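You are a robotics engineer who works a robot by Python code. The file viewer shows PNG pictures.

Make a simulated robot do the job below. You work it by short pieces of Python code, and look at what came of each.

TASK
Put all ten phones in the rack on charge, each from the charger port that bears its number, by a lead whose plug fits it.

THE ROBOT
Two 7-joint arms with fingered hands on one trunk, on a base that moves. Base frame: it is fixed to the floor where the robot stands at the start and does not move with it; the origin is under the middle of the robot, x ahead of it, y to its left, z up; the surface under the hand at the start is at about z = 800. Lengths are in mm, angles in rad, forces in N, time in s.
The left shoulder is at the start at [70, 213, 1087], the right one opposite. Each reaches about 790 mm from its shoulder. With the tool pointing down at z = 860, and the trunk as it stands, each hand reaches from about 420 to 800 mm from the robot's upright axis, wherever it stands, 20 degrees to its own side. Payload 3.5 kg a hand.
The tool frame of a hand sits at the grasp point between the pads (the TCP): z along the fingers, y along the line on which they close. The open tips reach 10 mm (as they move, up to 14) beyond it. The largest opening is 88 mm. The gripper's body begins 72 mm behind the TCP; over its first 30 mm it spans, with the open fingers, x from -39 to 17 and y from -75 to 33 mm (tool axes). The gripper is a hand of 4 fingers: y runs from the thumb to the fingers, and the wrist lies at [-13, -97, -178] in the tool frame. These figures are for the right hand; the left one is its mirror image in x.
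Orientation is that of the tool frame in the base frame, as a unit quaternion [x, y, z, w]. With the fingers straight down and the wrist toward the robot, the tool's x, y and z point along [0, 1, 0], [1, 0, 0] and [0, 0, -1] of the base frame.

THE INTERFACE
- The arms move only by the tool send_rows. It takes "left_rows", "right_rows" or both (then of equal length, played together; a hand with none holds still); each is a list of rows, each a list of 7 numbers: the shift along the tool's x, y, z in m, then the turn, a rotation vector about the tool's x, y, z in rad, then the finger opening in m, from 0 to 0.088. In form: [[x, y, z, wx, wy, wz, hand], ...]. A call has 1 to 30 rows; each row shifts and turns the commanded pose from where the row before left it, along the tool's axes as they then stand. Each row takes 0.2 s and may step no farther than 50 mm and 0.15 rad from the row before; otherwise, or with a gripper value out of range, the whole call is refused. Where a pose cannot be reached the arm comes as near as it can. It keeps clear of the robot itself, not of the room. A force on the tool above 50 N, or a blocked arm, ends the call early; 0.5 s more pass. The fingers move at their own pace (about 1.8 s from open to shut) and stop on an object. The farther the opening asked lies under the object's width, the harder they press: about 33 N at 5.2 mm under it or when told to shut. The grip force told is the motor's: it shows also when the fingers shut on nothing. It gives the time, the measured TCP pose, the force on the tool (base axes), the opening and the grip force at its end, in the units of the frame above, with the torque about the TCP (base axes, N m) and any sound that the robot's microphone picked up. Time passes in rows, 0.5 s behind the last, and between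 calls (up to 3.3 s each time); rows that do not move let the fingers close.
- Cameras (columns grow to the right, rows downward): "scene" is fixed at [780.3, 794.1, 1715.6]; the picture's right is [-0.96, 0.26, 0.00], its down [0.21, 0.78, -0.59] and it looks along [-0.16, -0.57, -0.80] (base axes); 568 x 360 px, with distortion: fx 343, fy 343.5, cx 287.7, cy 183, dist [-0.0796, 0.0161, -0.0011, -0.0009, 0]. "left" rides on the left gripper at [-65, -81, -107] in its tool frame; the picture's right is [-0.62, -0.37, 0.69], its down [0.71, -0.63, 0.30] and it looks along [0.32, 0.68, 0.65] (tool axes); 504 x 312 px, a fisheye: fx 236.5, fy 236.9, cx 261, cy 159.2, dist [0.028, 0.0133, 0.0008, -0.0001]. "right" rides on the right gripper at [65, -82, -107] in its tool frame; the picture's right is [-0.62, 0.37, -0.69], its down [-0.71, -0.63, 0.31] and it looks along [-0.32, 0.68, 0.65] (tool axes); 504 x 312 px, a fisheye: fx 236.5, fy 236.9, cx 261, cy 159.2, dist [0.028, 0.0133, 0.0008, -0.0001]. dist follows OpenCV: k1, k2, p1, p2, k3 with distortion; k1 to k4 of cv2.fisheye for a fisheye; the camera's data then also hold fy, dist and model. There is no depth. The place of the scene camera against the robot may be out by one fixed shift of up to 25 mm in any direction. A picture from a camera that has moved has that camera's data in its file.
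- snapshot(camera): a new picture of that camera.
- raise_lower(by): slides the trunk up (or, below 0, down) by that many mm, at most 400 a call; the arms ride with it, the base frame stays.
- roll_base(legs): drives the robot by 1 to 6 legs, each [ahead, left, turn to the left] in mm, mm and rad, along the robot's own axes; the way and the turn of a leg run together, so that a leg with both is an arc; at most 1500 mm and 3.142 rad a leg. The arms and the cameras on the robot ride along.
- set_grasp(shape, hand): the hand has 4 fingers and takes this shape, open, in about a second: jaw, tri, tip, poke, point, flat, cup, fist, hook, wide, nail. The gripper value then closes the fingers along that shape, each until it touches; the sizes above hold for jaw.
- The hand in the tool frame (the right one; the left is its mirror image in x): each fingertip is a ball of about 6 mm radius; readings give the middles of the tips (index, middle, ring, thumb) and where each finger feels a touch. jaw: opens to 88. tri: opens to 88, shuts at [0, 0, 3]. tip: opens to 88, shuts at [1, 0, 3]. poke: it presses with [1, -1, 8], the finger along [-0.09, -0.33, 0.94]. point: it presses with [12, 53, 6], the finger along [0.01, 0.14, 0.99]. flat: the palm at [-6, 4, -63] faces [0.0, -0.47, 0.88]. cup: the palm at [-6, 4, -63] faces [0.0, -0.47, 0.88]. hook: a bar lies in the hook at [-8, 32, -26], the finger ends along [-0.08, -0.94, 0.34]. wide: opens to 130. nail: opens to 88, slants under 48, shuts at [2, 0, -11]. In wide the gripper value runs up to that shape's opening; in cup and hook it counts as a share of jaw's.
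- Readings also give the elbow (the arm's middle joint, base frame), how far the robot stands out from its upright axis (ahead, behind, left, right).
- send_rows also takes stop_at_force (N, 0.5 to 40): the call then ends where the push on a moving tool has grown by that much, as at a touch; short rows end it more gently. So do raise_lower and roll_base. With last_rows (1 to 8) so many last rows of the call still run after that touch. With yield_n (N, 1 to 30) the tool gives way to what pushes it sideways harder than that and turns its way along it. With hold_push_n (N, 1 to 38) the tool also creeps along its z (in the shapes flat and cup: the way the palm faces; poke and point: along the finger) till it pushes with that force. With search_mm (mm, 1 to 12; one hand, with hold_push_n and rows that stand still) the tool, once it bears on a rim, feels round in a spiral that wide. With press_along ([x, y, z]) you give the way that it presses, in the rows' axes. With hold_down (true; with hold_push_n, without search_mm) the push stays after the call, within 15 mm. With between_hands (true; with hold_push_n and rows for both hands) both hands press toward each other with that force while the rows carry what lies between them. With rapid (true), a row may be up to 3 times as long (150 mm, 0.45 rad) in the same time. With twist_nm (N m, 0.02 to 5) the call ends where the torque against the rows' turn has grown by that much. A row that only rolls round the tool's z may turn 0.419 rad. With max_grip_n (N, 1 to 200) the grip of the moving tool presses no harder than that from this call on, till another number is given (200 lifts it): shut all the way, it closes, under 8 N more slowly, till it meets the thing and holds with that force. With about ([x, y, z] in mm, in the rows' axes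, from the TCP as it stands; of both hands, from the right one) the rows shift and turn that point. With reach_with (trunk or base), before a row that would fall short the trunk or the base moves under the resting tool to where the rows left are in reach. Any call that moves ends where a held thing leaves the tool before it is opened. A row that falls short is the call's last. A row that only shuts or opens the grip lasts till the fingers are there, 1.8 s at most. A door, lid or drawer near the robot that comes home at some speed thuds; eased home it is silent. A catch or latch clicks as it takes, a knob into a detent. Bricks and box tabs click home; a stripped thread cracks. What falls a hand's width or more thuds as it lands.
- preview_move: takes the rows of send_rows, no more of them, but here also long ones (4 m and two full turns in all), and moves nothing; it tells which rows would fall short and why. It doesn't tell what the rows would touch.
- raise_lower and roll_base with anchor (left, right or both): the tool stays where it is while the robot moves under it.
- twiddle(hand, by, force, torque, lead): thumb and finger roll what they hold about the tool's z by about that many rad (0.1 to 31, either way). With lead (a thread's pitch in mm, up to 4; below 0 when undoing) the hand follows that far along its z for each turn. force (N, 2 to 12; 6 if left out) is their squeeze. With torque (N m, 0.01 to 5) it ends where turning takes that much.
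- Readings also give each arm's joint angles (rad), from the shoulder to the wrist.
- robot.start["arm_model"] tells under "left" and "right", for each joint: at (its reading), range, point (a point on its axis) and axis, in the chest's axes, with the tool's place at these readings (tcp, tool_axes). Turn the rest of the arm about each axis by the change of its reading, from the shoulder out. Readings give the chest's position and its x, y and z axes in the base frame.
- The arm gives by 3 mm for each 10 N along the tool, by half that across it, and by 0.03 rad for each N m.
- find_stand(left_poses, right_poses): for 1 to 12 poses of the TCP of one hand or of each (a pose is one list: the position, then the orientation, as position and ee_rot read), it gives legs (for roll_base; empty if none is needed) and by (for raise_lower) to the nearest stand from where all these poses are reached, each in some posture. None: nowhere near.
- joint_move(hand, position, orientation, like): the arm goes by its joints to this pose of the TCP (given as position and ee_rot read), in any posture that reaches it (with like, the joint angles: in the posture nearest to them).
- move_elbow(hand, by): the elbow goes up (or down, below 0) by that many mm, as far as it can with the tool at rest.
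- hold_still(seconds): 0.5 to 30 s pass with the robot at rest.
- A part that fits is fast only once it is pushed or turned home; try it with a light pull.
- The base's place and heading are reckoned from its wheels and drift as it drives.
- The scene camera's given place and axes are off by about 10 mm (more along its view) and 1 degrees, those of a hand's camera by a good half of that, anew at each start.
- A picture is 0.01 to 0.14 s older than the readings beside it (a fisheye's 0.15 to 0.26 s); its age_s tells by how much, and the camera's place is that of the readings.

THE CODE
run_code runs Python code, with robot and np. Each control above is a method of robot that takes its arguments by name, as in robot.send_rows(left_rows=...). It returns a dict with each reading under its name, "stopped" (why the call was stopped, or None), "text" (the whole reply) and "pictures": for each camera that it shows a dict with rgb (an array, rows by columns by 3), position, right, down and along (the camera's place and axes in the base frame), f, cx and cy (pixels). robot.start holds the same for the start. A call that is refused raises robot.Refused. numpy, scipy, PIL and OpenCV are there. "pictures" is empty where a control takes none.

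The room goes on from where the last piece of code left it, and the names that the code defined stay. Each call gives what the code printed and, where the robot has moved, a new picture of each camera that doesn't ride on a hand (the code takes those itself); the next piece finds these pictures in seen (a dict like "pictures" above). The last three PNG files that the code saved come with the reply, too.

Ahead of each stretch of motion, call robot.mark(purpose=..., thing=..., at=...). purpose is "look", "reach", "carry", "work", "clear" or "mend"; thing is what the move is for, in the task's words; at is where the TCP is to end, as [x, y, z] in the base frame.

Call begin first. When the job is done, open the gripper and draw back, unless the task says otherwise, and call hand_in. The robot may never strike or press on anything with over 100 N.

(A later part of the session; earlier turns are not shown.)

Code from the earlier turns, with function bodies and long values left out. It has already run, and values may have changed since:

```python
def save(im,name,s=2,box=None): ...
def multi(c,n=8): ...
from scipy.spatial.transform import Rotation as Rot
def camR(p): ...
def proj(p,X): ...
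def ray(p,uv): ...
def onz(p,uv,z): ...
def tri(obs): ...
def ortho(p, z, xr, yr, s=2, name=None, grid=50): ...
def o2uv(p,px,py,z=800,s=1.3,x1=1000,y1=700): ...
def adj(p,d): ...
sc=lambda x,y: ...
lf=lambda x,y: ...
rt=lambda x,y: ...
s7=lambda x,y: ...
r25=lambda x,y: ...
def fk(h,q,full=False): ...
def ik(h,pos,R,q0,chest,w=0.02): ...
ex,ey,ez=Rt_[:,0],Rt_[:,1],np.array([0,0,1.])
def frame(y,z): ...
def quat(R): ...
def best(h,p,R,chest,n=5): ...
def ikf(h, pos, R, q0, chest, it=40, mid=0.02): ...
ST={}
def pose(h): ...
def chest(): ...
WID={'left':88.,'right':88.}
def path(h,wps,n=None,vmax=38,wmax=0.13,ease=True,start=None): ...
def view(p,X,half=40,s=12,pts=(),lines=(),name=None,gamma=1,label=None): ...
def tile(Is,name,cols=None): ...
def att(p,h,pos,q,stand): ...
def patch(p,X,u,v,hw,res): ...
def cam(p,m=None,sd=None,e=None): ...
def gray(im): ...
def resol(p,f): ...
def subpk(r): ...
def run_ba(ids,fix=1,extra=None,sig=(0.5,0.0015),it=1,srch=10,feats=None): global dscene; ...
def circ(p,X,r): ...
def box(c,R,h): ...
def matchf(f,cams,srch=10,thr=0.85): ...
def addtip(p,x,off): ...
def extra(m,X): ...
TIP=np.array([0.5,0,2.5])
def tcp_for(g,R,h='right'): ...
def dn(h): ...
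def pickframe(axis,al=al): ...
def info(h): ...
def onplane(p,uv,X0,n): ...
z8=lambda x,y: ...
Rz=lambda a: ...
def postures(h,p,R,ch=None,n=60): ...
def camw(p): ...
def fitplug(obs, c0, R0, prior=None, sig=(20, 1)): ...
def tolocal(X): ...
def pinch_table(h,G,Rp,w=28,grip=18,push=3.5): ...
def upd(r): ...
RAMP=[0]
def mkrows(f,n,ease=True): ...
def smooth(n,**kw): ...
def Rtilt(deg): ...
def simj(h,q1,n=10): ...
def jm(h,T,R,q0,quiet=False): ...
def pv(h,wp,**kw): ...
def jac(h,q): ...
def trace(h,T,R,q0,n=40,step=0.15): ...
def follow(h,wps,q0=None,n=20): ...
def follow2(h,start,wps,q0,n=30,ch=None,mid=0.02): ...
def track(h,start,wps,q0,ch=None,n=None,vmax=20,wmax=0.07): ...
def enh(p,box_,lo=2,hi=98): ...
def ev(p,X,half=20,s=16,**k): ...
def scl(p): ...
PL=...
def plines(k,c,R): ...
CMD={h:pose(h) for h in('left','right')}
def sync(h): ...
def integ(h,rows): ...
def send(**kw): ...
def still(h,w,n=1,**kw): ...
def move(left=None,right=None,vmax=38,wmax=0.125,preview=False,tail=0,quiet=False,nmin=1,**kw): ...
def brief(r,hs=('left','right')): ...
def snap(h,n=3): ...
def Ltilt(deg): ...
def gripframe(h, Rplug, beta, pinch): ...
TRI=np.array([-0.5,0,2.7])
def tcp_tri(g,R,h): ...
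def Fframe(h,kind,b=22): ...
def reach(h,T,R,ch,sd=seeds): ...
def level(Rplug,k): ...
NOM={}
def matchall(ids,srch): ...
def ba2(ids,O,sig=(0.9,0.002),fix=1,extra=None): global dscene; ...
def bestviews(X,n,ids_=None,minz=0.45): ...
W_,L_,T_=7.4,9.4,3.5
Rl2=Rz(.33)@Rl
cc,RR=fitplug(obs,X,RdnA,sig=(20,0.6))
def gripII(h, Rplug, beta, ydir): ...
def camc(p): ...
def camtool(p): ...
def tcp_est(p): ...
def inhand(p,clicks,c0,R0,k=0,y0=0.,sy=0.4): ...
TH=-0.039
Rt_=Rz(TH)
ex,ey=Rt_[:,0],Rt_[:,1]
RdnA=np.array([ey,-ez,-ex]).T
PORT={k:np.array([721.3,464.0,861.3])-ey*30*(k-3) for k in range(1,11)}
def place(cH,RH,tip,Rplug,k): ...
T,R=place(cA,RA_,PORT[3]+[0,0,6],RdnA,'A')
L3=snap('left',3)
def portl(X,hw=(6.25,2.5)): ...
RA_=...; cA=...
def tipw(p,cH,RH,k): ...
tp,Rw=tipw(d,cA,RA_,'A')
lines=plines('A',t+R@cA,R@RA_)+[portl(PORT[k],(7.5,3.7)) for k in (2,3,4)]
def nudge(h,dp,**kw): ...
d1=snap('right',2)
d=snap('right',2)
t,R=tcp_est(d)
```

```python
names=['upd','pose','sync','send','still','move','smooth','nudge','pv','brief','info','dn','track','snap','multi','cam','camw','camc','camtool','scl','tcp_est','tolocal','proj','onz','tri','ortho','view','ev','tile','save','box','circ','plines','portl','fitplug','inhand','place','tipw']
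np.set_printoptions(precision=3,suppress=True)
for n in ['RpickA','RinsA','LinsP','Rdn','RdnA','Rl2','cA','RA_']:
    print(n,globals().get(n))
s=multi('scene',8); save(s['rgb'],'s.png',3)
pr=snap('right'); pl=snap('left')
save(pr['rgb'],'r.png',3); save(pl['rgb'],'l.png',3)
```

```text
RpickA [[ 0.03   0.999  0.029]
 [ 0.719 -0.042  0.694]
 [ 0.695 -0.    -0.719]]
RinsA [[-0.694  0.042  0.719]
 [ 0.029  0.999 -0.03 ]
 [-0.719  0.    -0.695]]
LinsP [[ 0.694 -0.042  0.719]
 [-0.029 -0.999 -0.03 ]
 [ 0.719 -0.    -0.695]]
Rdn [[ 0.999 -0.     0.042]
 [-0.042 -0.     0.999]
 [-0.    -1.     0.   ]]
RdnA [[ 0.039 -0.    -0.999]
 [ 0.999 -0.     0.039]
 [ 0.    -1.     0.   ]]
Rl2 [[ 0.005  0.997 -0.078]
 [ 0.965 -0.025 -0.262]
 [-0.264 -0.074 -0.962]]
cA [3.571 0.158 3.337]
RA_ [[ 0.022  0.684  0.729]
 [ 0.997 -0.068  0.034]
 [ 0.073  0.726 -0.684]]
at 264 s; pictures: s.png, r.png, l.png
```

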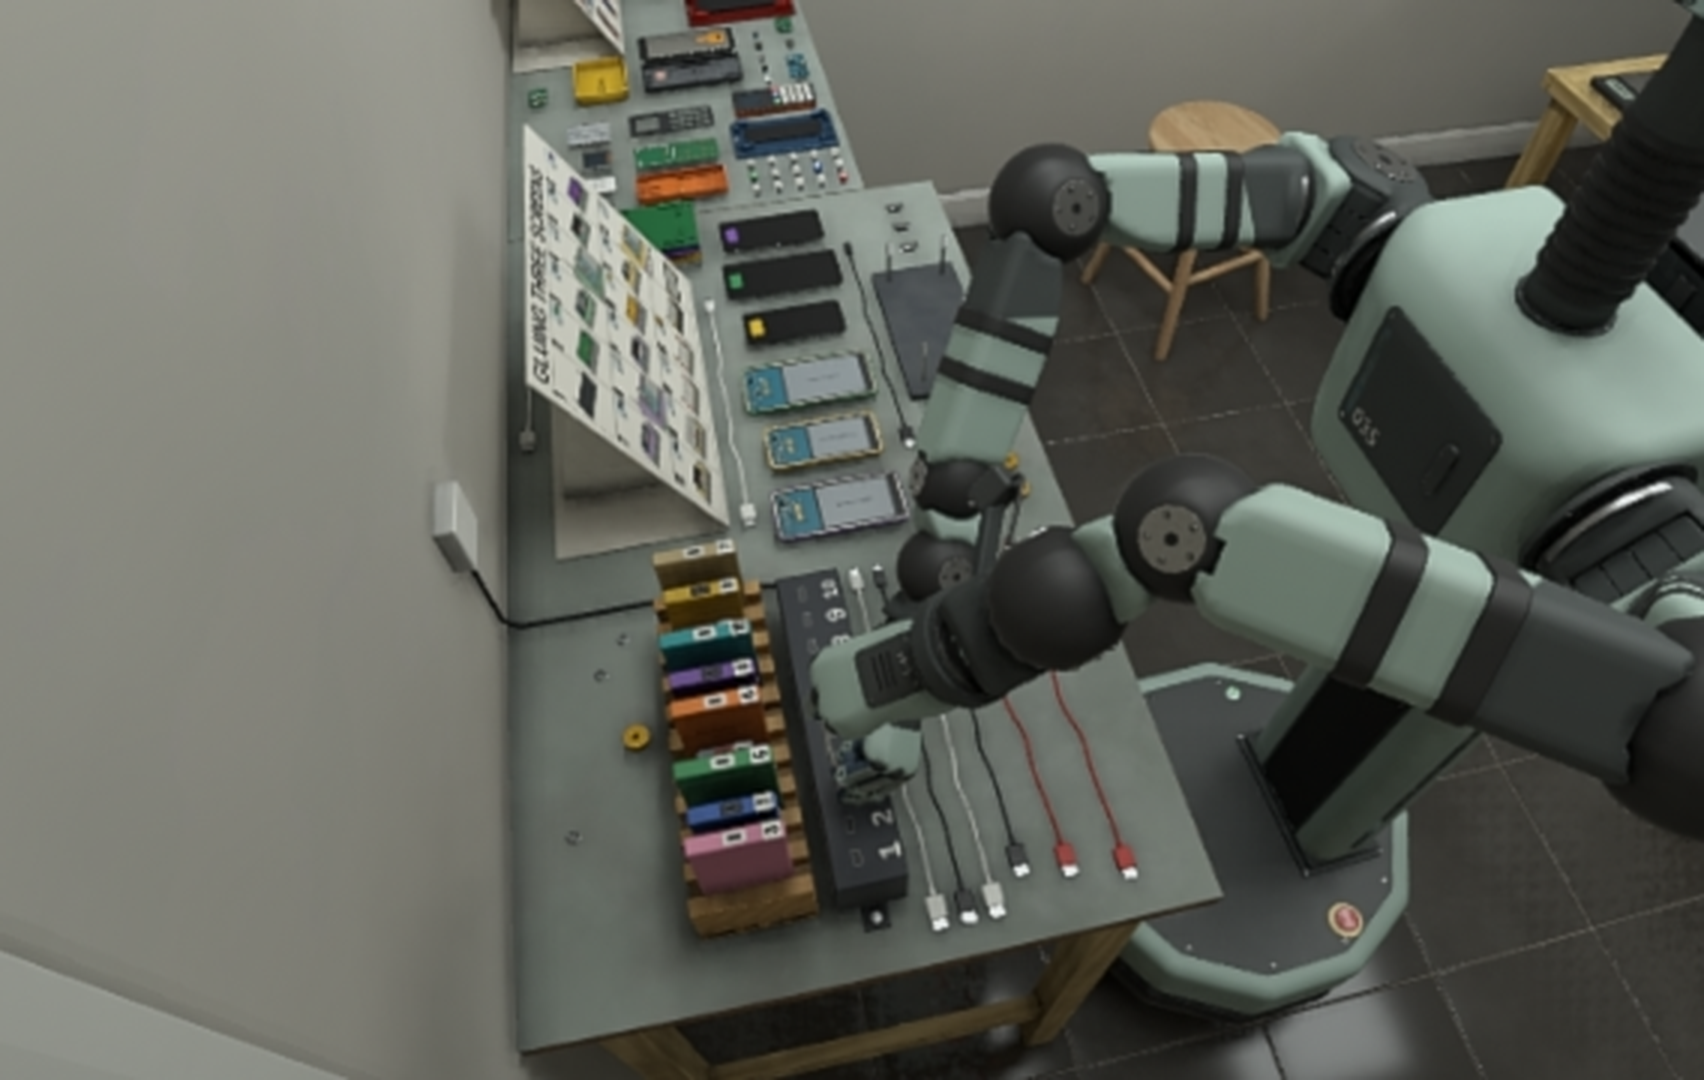

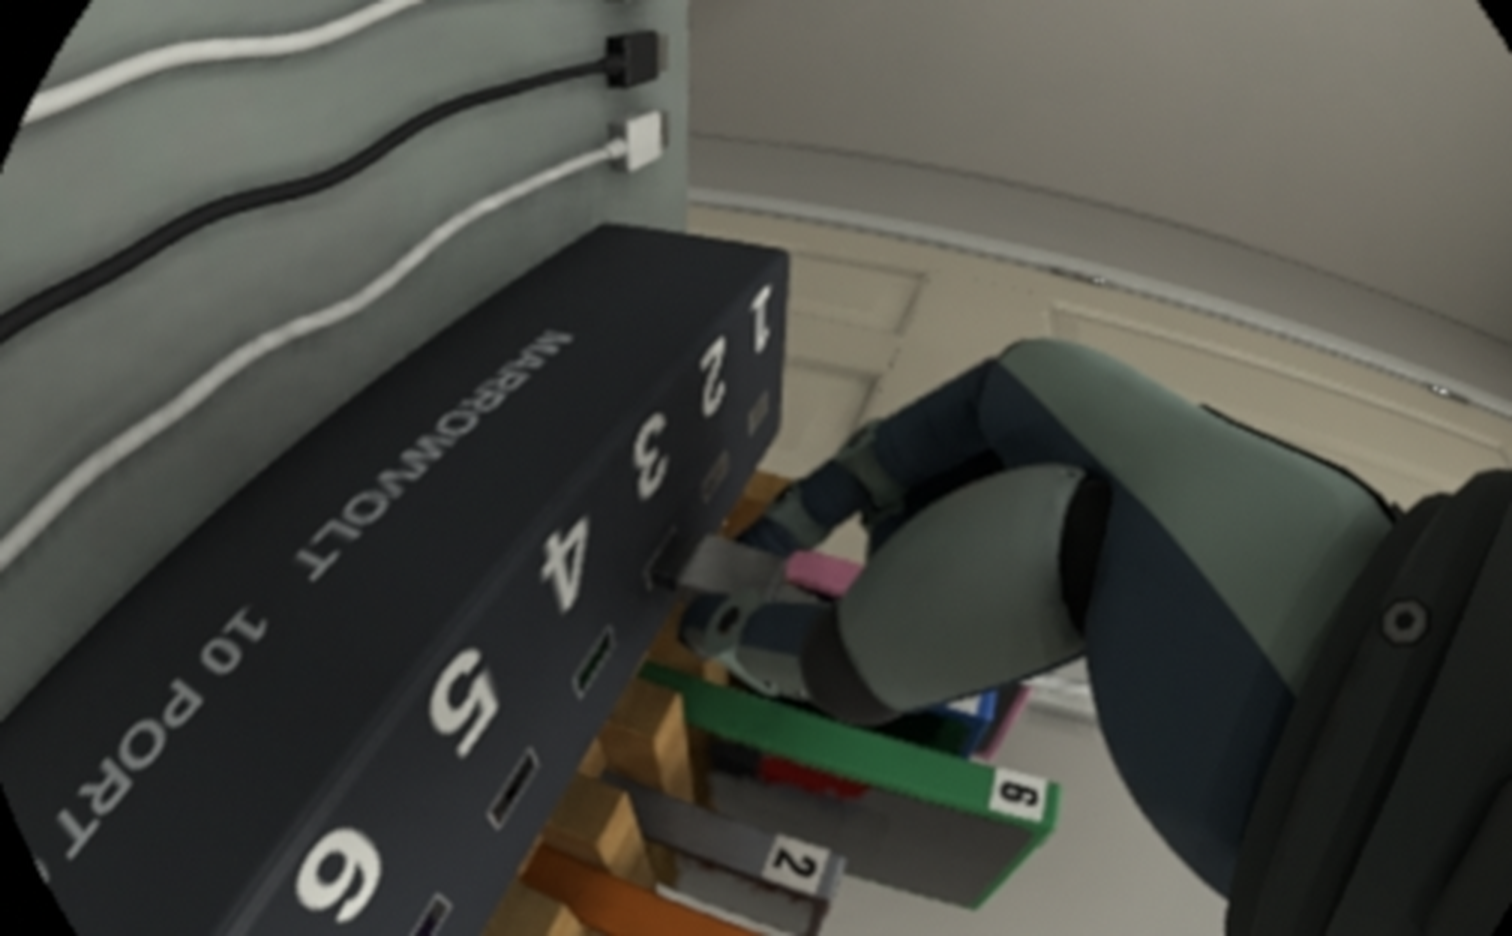

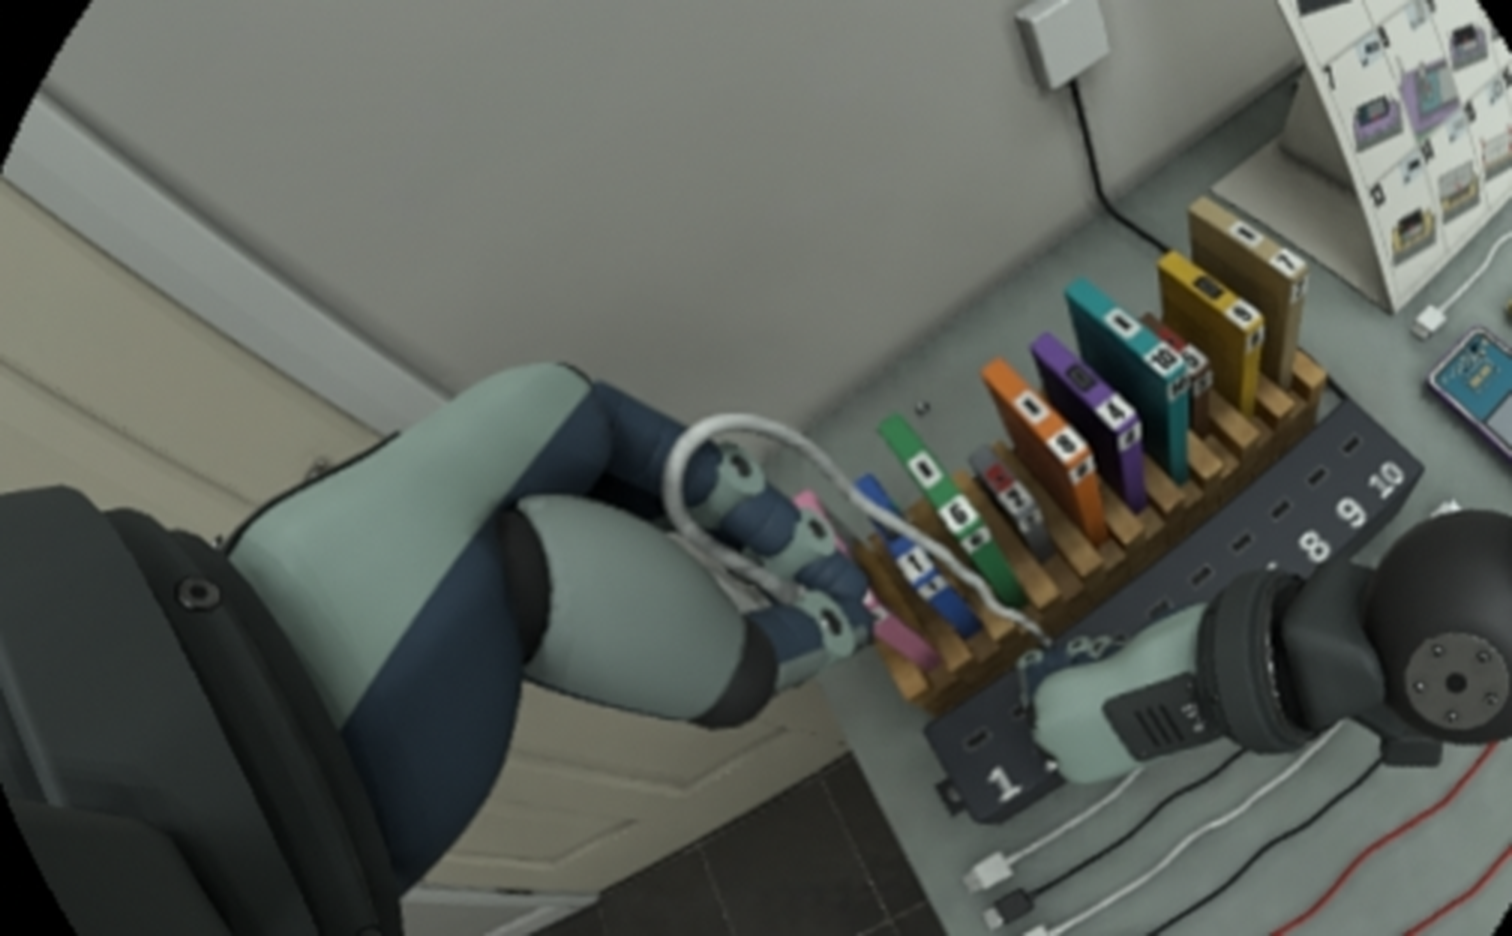

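```python
print(RAMP, TIP, TRI)
ev(camc(pr),PORT[3]+[0,0,10],36,14,name='z.png',lines=[portl(PORT[3])])
```

```text
[0] [0.5 0.  2.5] [-0.5  0.   2.7]
at 264 s; pictures: z.png
```

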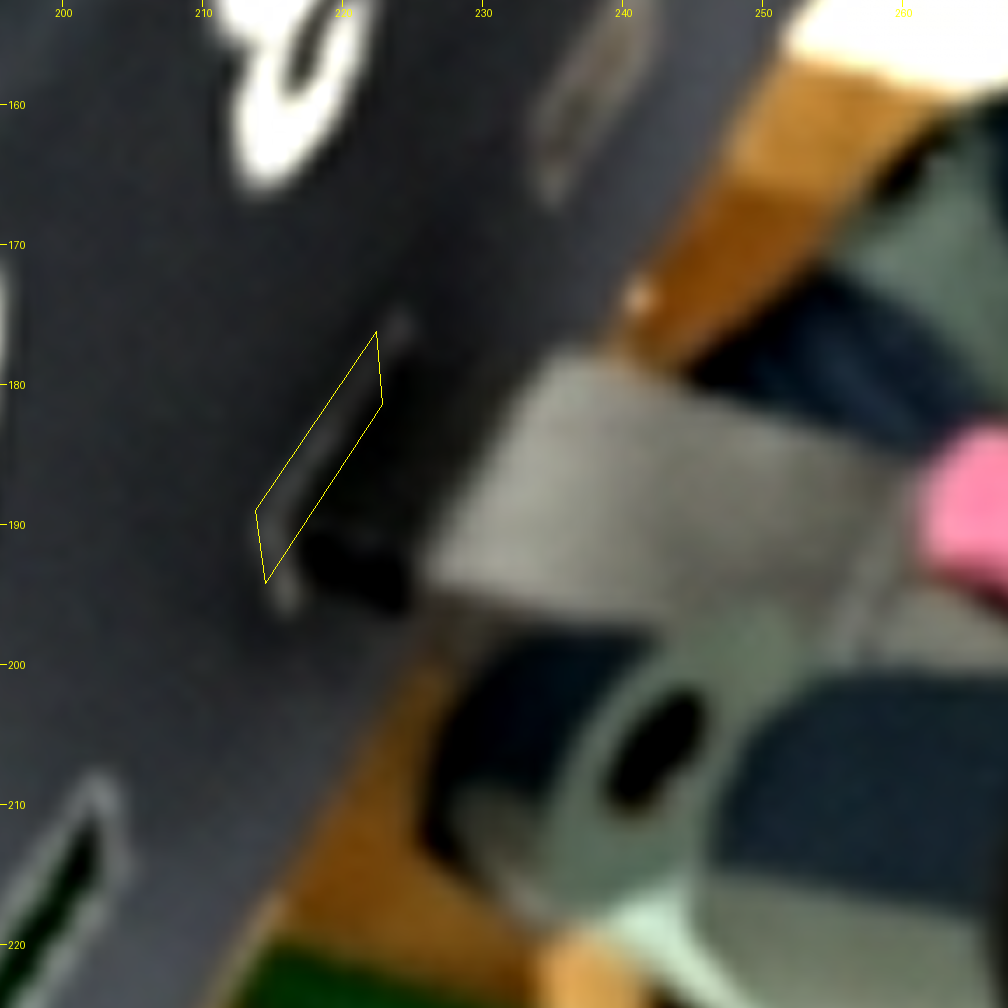

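```python
robot.mark(purpose='work',thing='USB-A plug of the white lead, into port 3',at=[722,464,875])
r=nudge('right',[0,0,-9],stop_at_force=9,nmin=6)
info('right')
pr=snap('right')
ev(camc(pr),PORT[3]+[0,0,10],36,14,name='z.png',lines=[portl(PORT[3])])
```

```text
t 265.6 stopped=None
 right p=[721.7, 464.6, 880.7] F=[-0.2, -1.2, 8.7] w=8.8 g=15.9 q=[ 1.85  0.02  0.57  1.46 -0.17  0.26 -1.87]
   touch [[1.7, 8.6, 4.4], None, None, [1.5, -9.0, 2.5]]
  err right [-0.7  0.7  5.8] [ 0.1 -0.3 -0.1]
  tips [[2.1, 11.2, 3.8], [2.1, -11.4, 2.6]] mid [722.4 464.6 876.9] touch [[1.7, 8.6, 4.4], None, None, [1.5, -9.0, 2.5]]
at 266 s; pictures: scene, z.png
```

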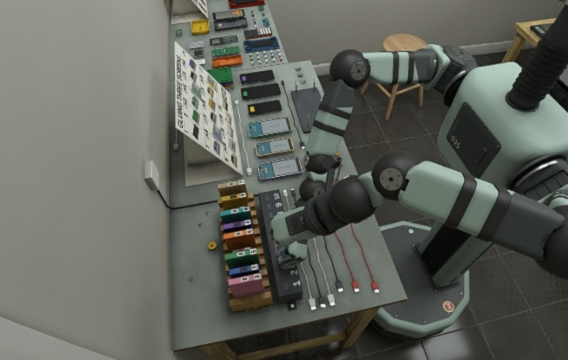

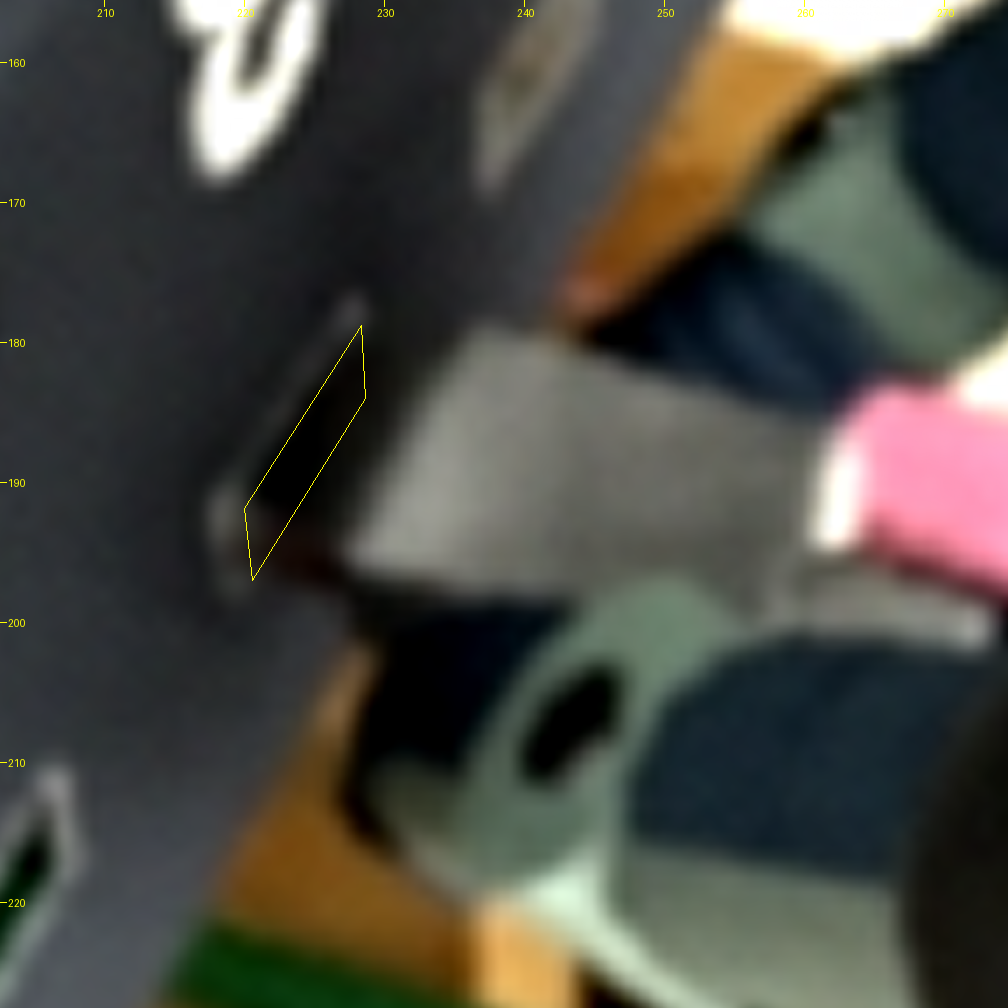

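```python
r=still('right',0,6,hold_push_n=13,press_along=dn('right'))
brief(r,['right']);info('right')
pr=snap('right')
ev(camc(pr),PORT[3]+[0,0,10],36,14,name='z.png',lines=[portl(PORT[3])])
```

```text
t 267.1 stopped=None
 right p=[721.9, 465.9, 878.4] F=[0.22, -1.39, 11.44] w=9.0 g=15.8 q=[ 1.84  0.02  0.56  1.46 -0.18  0.26 -1.87]
   touch [[1.5, 7.9, 4.3], None, None, [1.2, -8.2, 2.9]]
  tips [[2.1, 11.2, 3.8], [1.0, -11.8, 2.0]] mid [722.8 465.7 875.2] touch [[1.5, 7.9, 4.3], None, None, [1.2, -8.2, 2.9]]
at 267 s; pictures: scene, z.png
```

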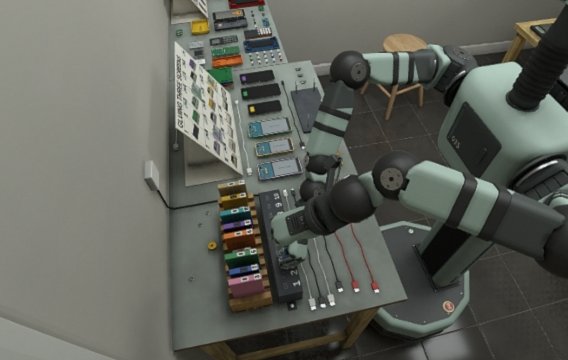

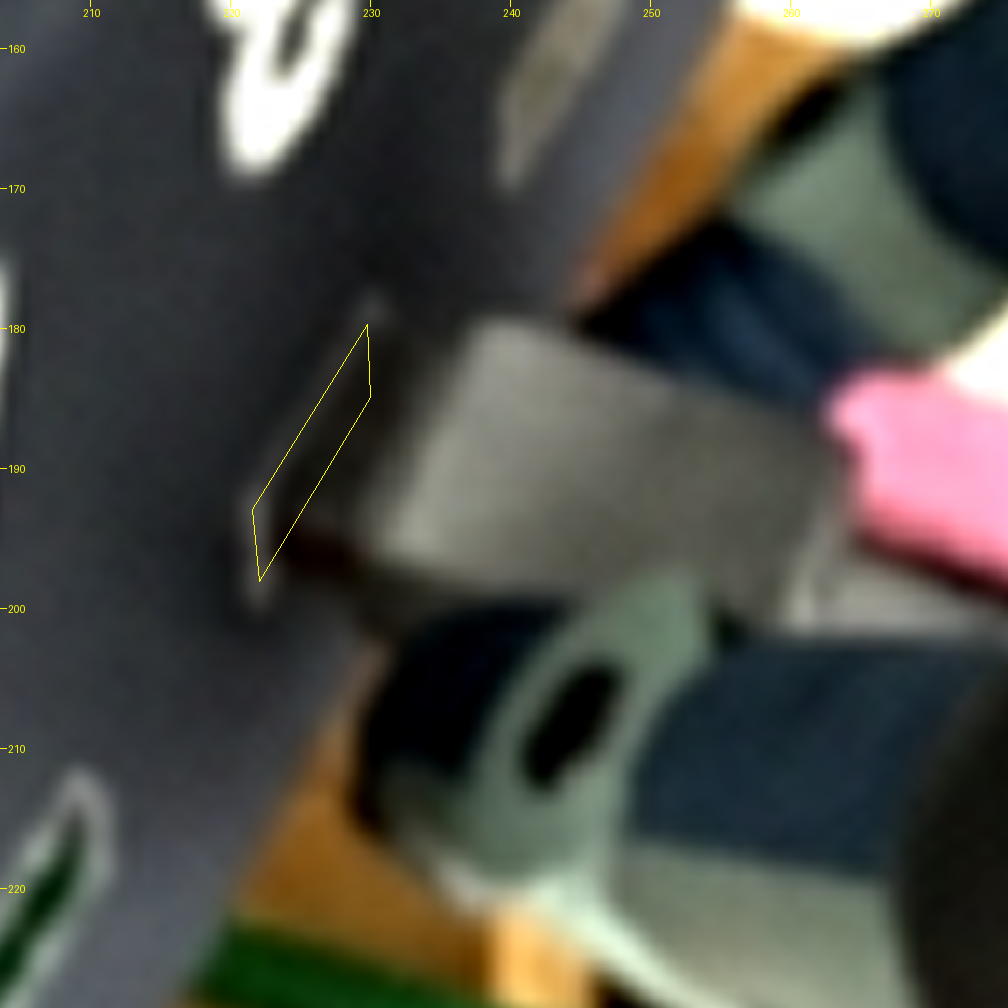

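```python
pr=snap('right',8);c=camc(pr)
Is=[]
for dep in (3,):
    cw=PORT[3]+[0,0,18.5-dep]
    Is.append(ev(c,PORT[3]+[0,0,12],30,16,lines=[portl(PORT[3]),box(cw,RdnA,(7.4,9.4,3.5)),(box(cw+[0,0,-14],RdnA,(6,4.5,2.25)),(255,0,255))]))
Is.append(view(c,PORT[3]+[0,0,12],30,16,gamma=0.55))
tile(Is,'z.png')
print(c['position'],ST['right_torque'] if 'right_torque' in ST else [k for k in ST if k.startswith('right')])
pl=snap('left',6);ev(camc(pl),PORT[3]+[0,0,10],30,14,name='z2.png',lines=[portl(PORT[3])])
```

```text
[603.637 376.821 909.99 ] ['right_position', 'right_ee_rot', 'right_contact_force', 'right_wrist_torque', 'right_width', 'right_grip_force', 'right_shape', 'right_fingertips', 'right_joint angles', 'right_elbow', "right joints allow a turn about the tool's z of", 'right hand out of reach, approached as far as the arm can', 'right_mean force', 'right_touch']
at 267 s; pictures: z.png, z2.png
```

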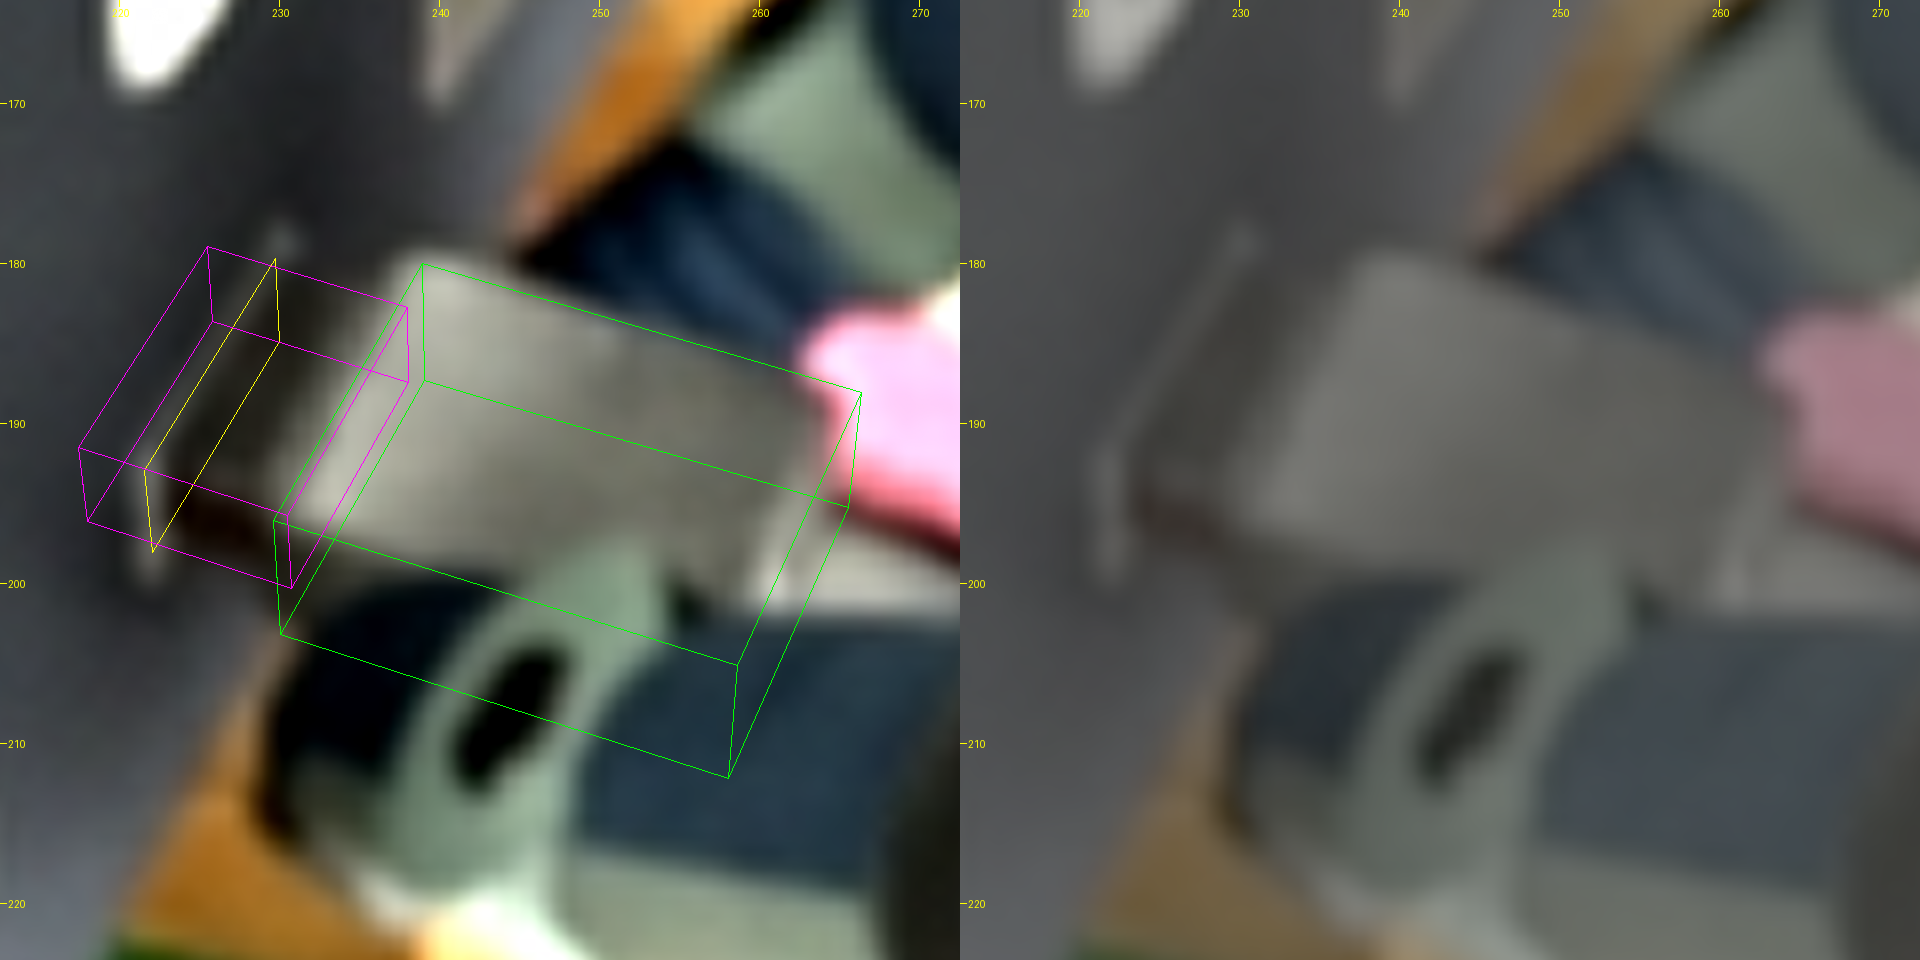

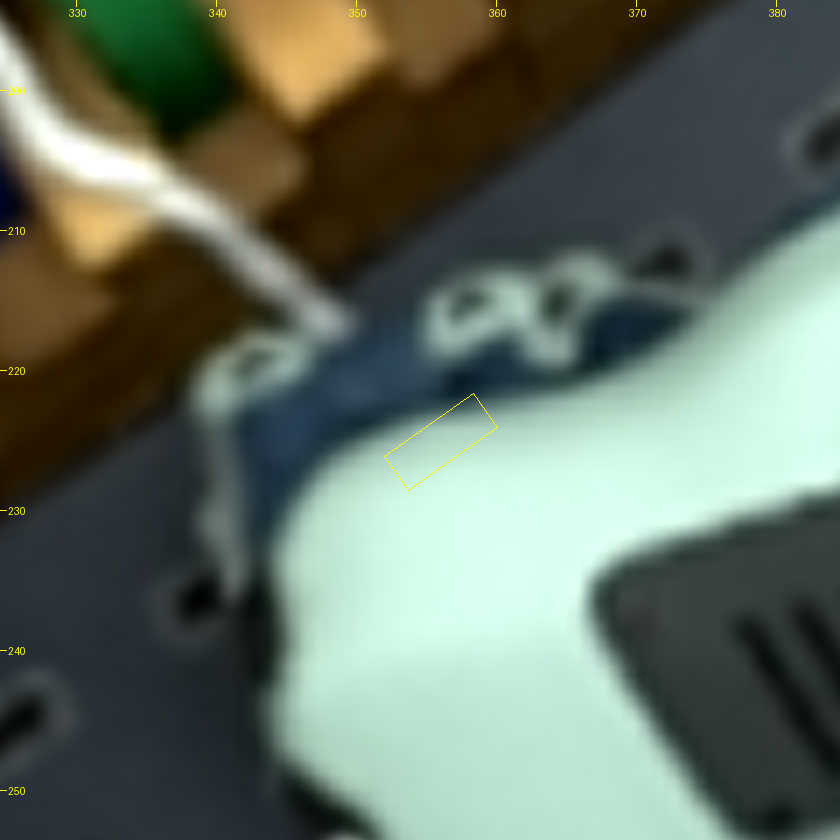

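```python
print(ST['right_wrist_torque'])
R=pose('right')[1];d=R.T@np.array([0,-1.2,0])/1000/3
r=send(right_rows=[list(map(float,d))+[0,0,0,0]]*3+[[0]*7]*4,hold_push_n=17,press_along=dn('right'),max_grip_n=21)
brief(r,['right']);info('right');print(ST['right_wrist_torque'])
pr=snap('right',6);c=camc(pr)
cw=PORT[3]+[0,0,18.5-3]
tile([ev(c,PORT[3]+[0,0,12],30,16,lines=[portl(PORT[3]),box(cw,RdnA,(7.4,9.4,3.5))]),view(c,PORT[3]+[0,0,12],30,16,gamma=0.55)],'z.png')
```

```text
[-0.03, -0.01, -0.03]
t 268.8 stopped=None
 right p=[723.5, 465.5, 872.4] F=[-1.03, -1.25, 12.77] w=8.9 g=20.8 q=[ 1.82  0.02  0.56  1.44 -0.19  0.26 -1.88]
   touch [[-0.3, 8.3, 3.6], None, None, [0.5, -7.9, 2.8]]
 heard: snap
  tips [[-0.7, 10.6, 2.8], [0.8, -10.8, 2.6]] mid [725.3 465.5 870.4] touch [[-0.3, 8.3, 3.6], None, None, [0.5, -7.9, 2.8]]
[0.0, 0.0, 0.0]
at 269 s; pictures: scene, z.png
```

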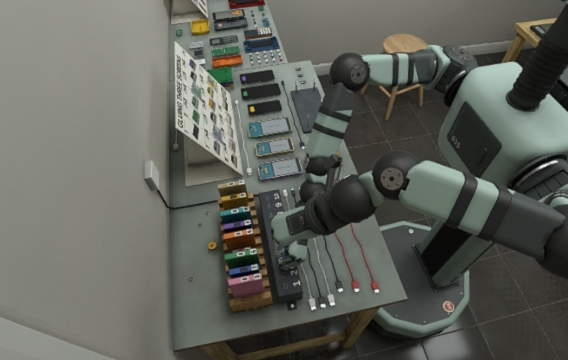

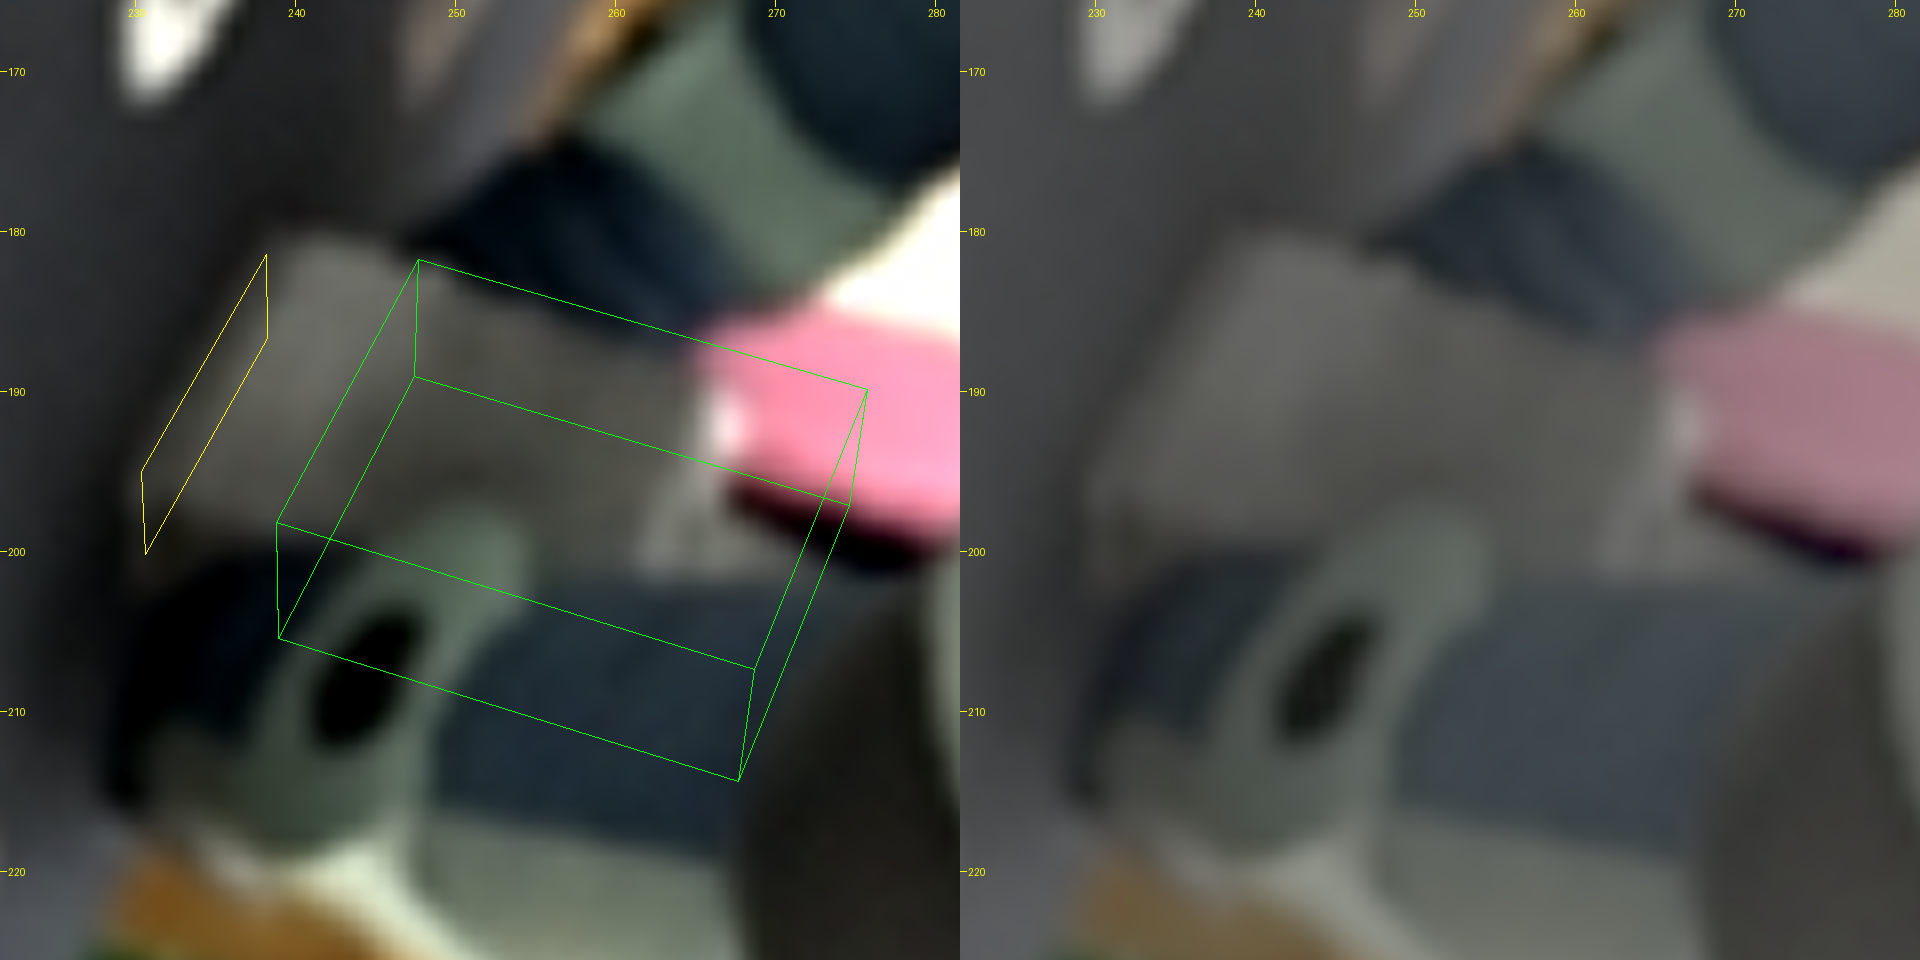

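```python
up=[-x for x in dn('right')]
r=still('right',0,5,hold_push_n=3,press_along=up)
brief(r,['right']);info('right')
pr=snap('right',4);c=camc(pr)
cw=PORT[3]+[0,0,9.5]
tile([ev(c,PORT[3]+[0,0,12],30,12,lines=[portl(PORT[3]),box(cw,RdnA,(7.4,9.4,3.5))]),view(c,PORT[3]+[0,0,12],30,12,gamma=0.55)],'z.png')
```

```text
t 270.2 stopped=None
 right p=[723.4, 462.5, 880.0] F=[0.54, 0.22, 1.45] w=8.1 g=21.2 q=[ 1.86  0.02  0.56  1.47 -0.17  0.25 -1.86]
   touch [[1.3, 8.4, 3.1], None, None, [5.4, -8.3, 4.2]]
  tips [[1.5, 10.3, 3.3], [5.7, -12.2, 3.0]] mid [722.9 461.7 875.2] touch [[1.3, 8.4, 3.1], None, None, [5.4, -8.3, 4.2]]
at 270 s; pictures: scene, z.png
```

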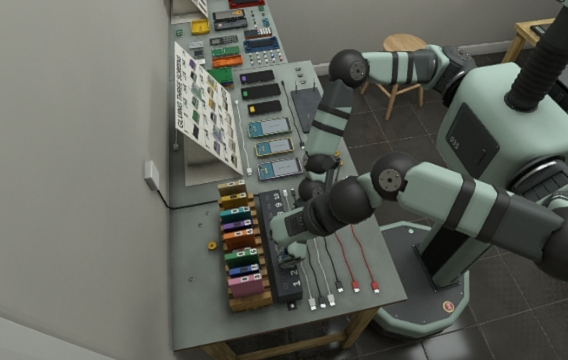

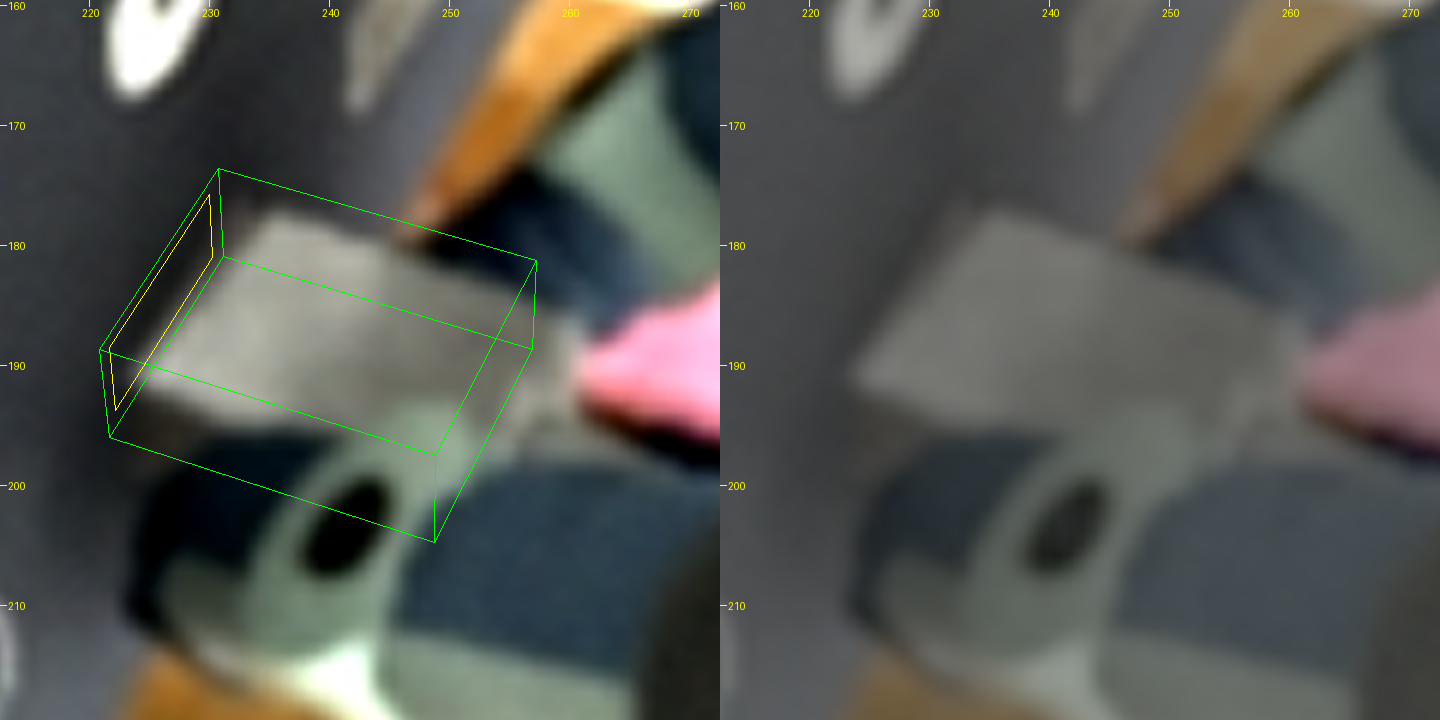

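```python
r=nudge('right',[0,0,4],tail=2,nmin=2,max_grip_n=14)
info('right')
pr=snap('right',4);c=camc(pr)
tile([ev(c,PORT[3]+[0,0,12],30,12,lines=[portl(PORT[3]),box(cw,RdnA,(7.4,9.4,3.5))]),view(c,PORT[3]+[0,0,12],30,12,gamma=0.55)],'z.png')
```

```text
t 271.6 stopped=None
 right p=[722.1, 463.2, 887.8] F=[0.2, 0.32, 0.19] w=9.1 g=14.0 q=[ 1.88  0.02  0.56  1.48 -0.17  0.25 -1.85]
   touch [[-0.9, 7.0, 3.0], None, None, [0.0, -8.9, 2.8]]
 heard: pop
  err right [-1.3  0.7  3.8] [ 0.3 -0.1 -0.1]
  tips [[1.5, 10.3, 3.3], [-0.9, -12.1, 3.1]] mid [724.1 462.4 885.2] touch [[-0.9, 7.0, 3.0], None, None, [0.0, -8.9, 2.8]]
at 272 s; pictures: scene, z.png
```

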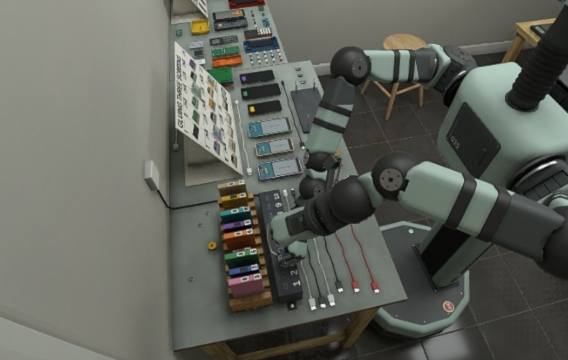

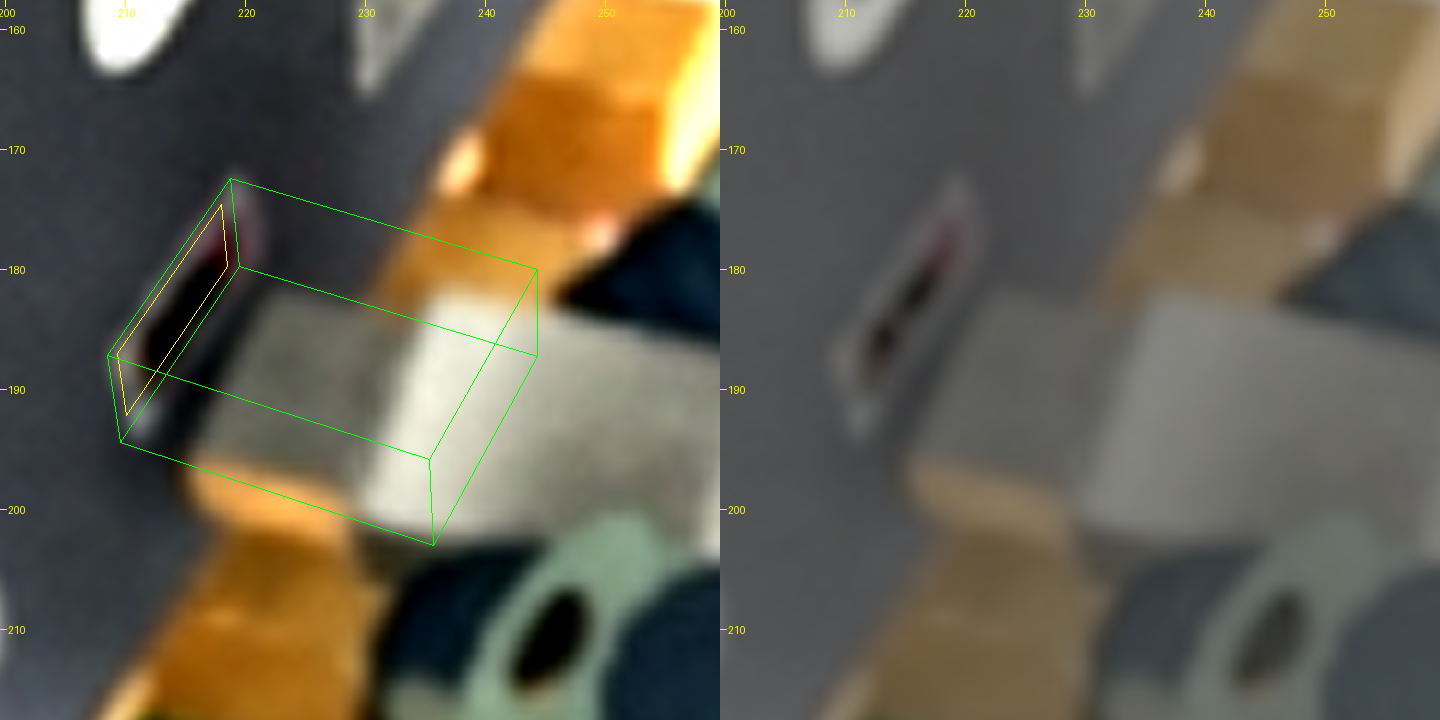

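```python
sync('right')
pr=snap('right',8);c=camc(pr)
tile([ev(c,(243,195),34,14),view(c,(243,195),34,14,gamma=0.6)],'z.png')
print(pr['tcp'][0], tcp_est(pr)[0])
```

```text
[722.1 463.2 887.8] [721.585 462.895 888.15 ]
at 272 s; pictures: z.png
```

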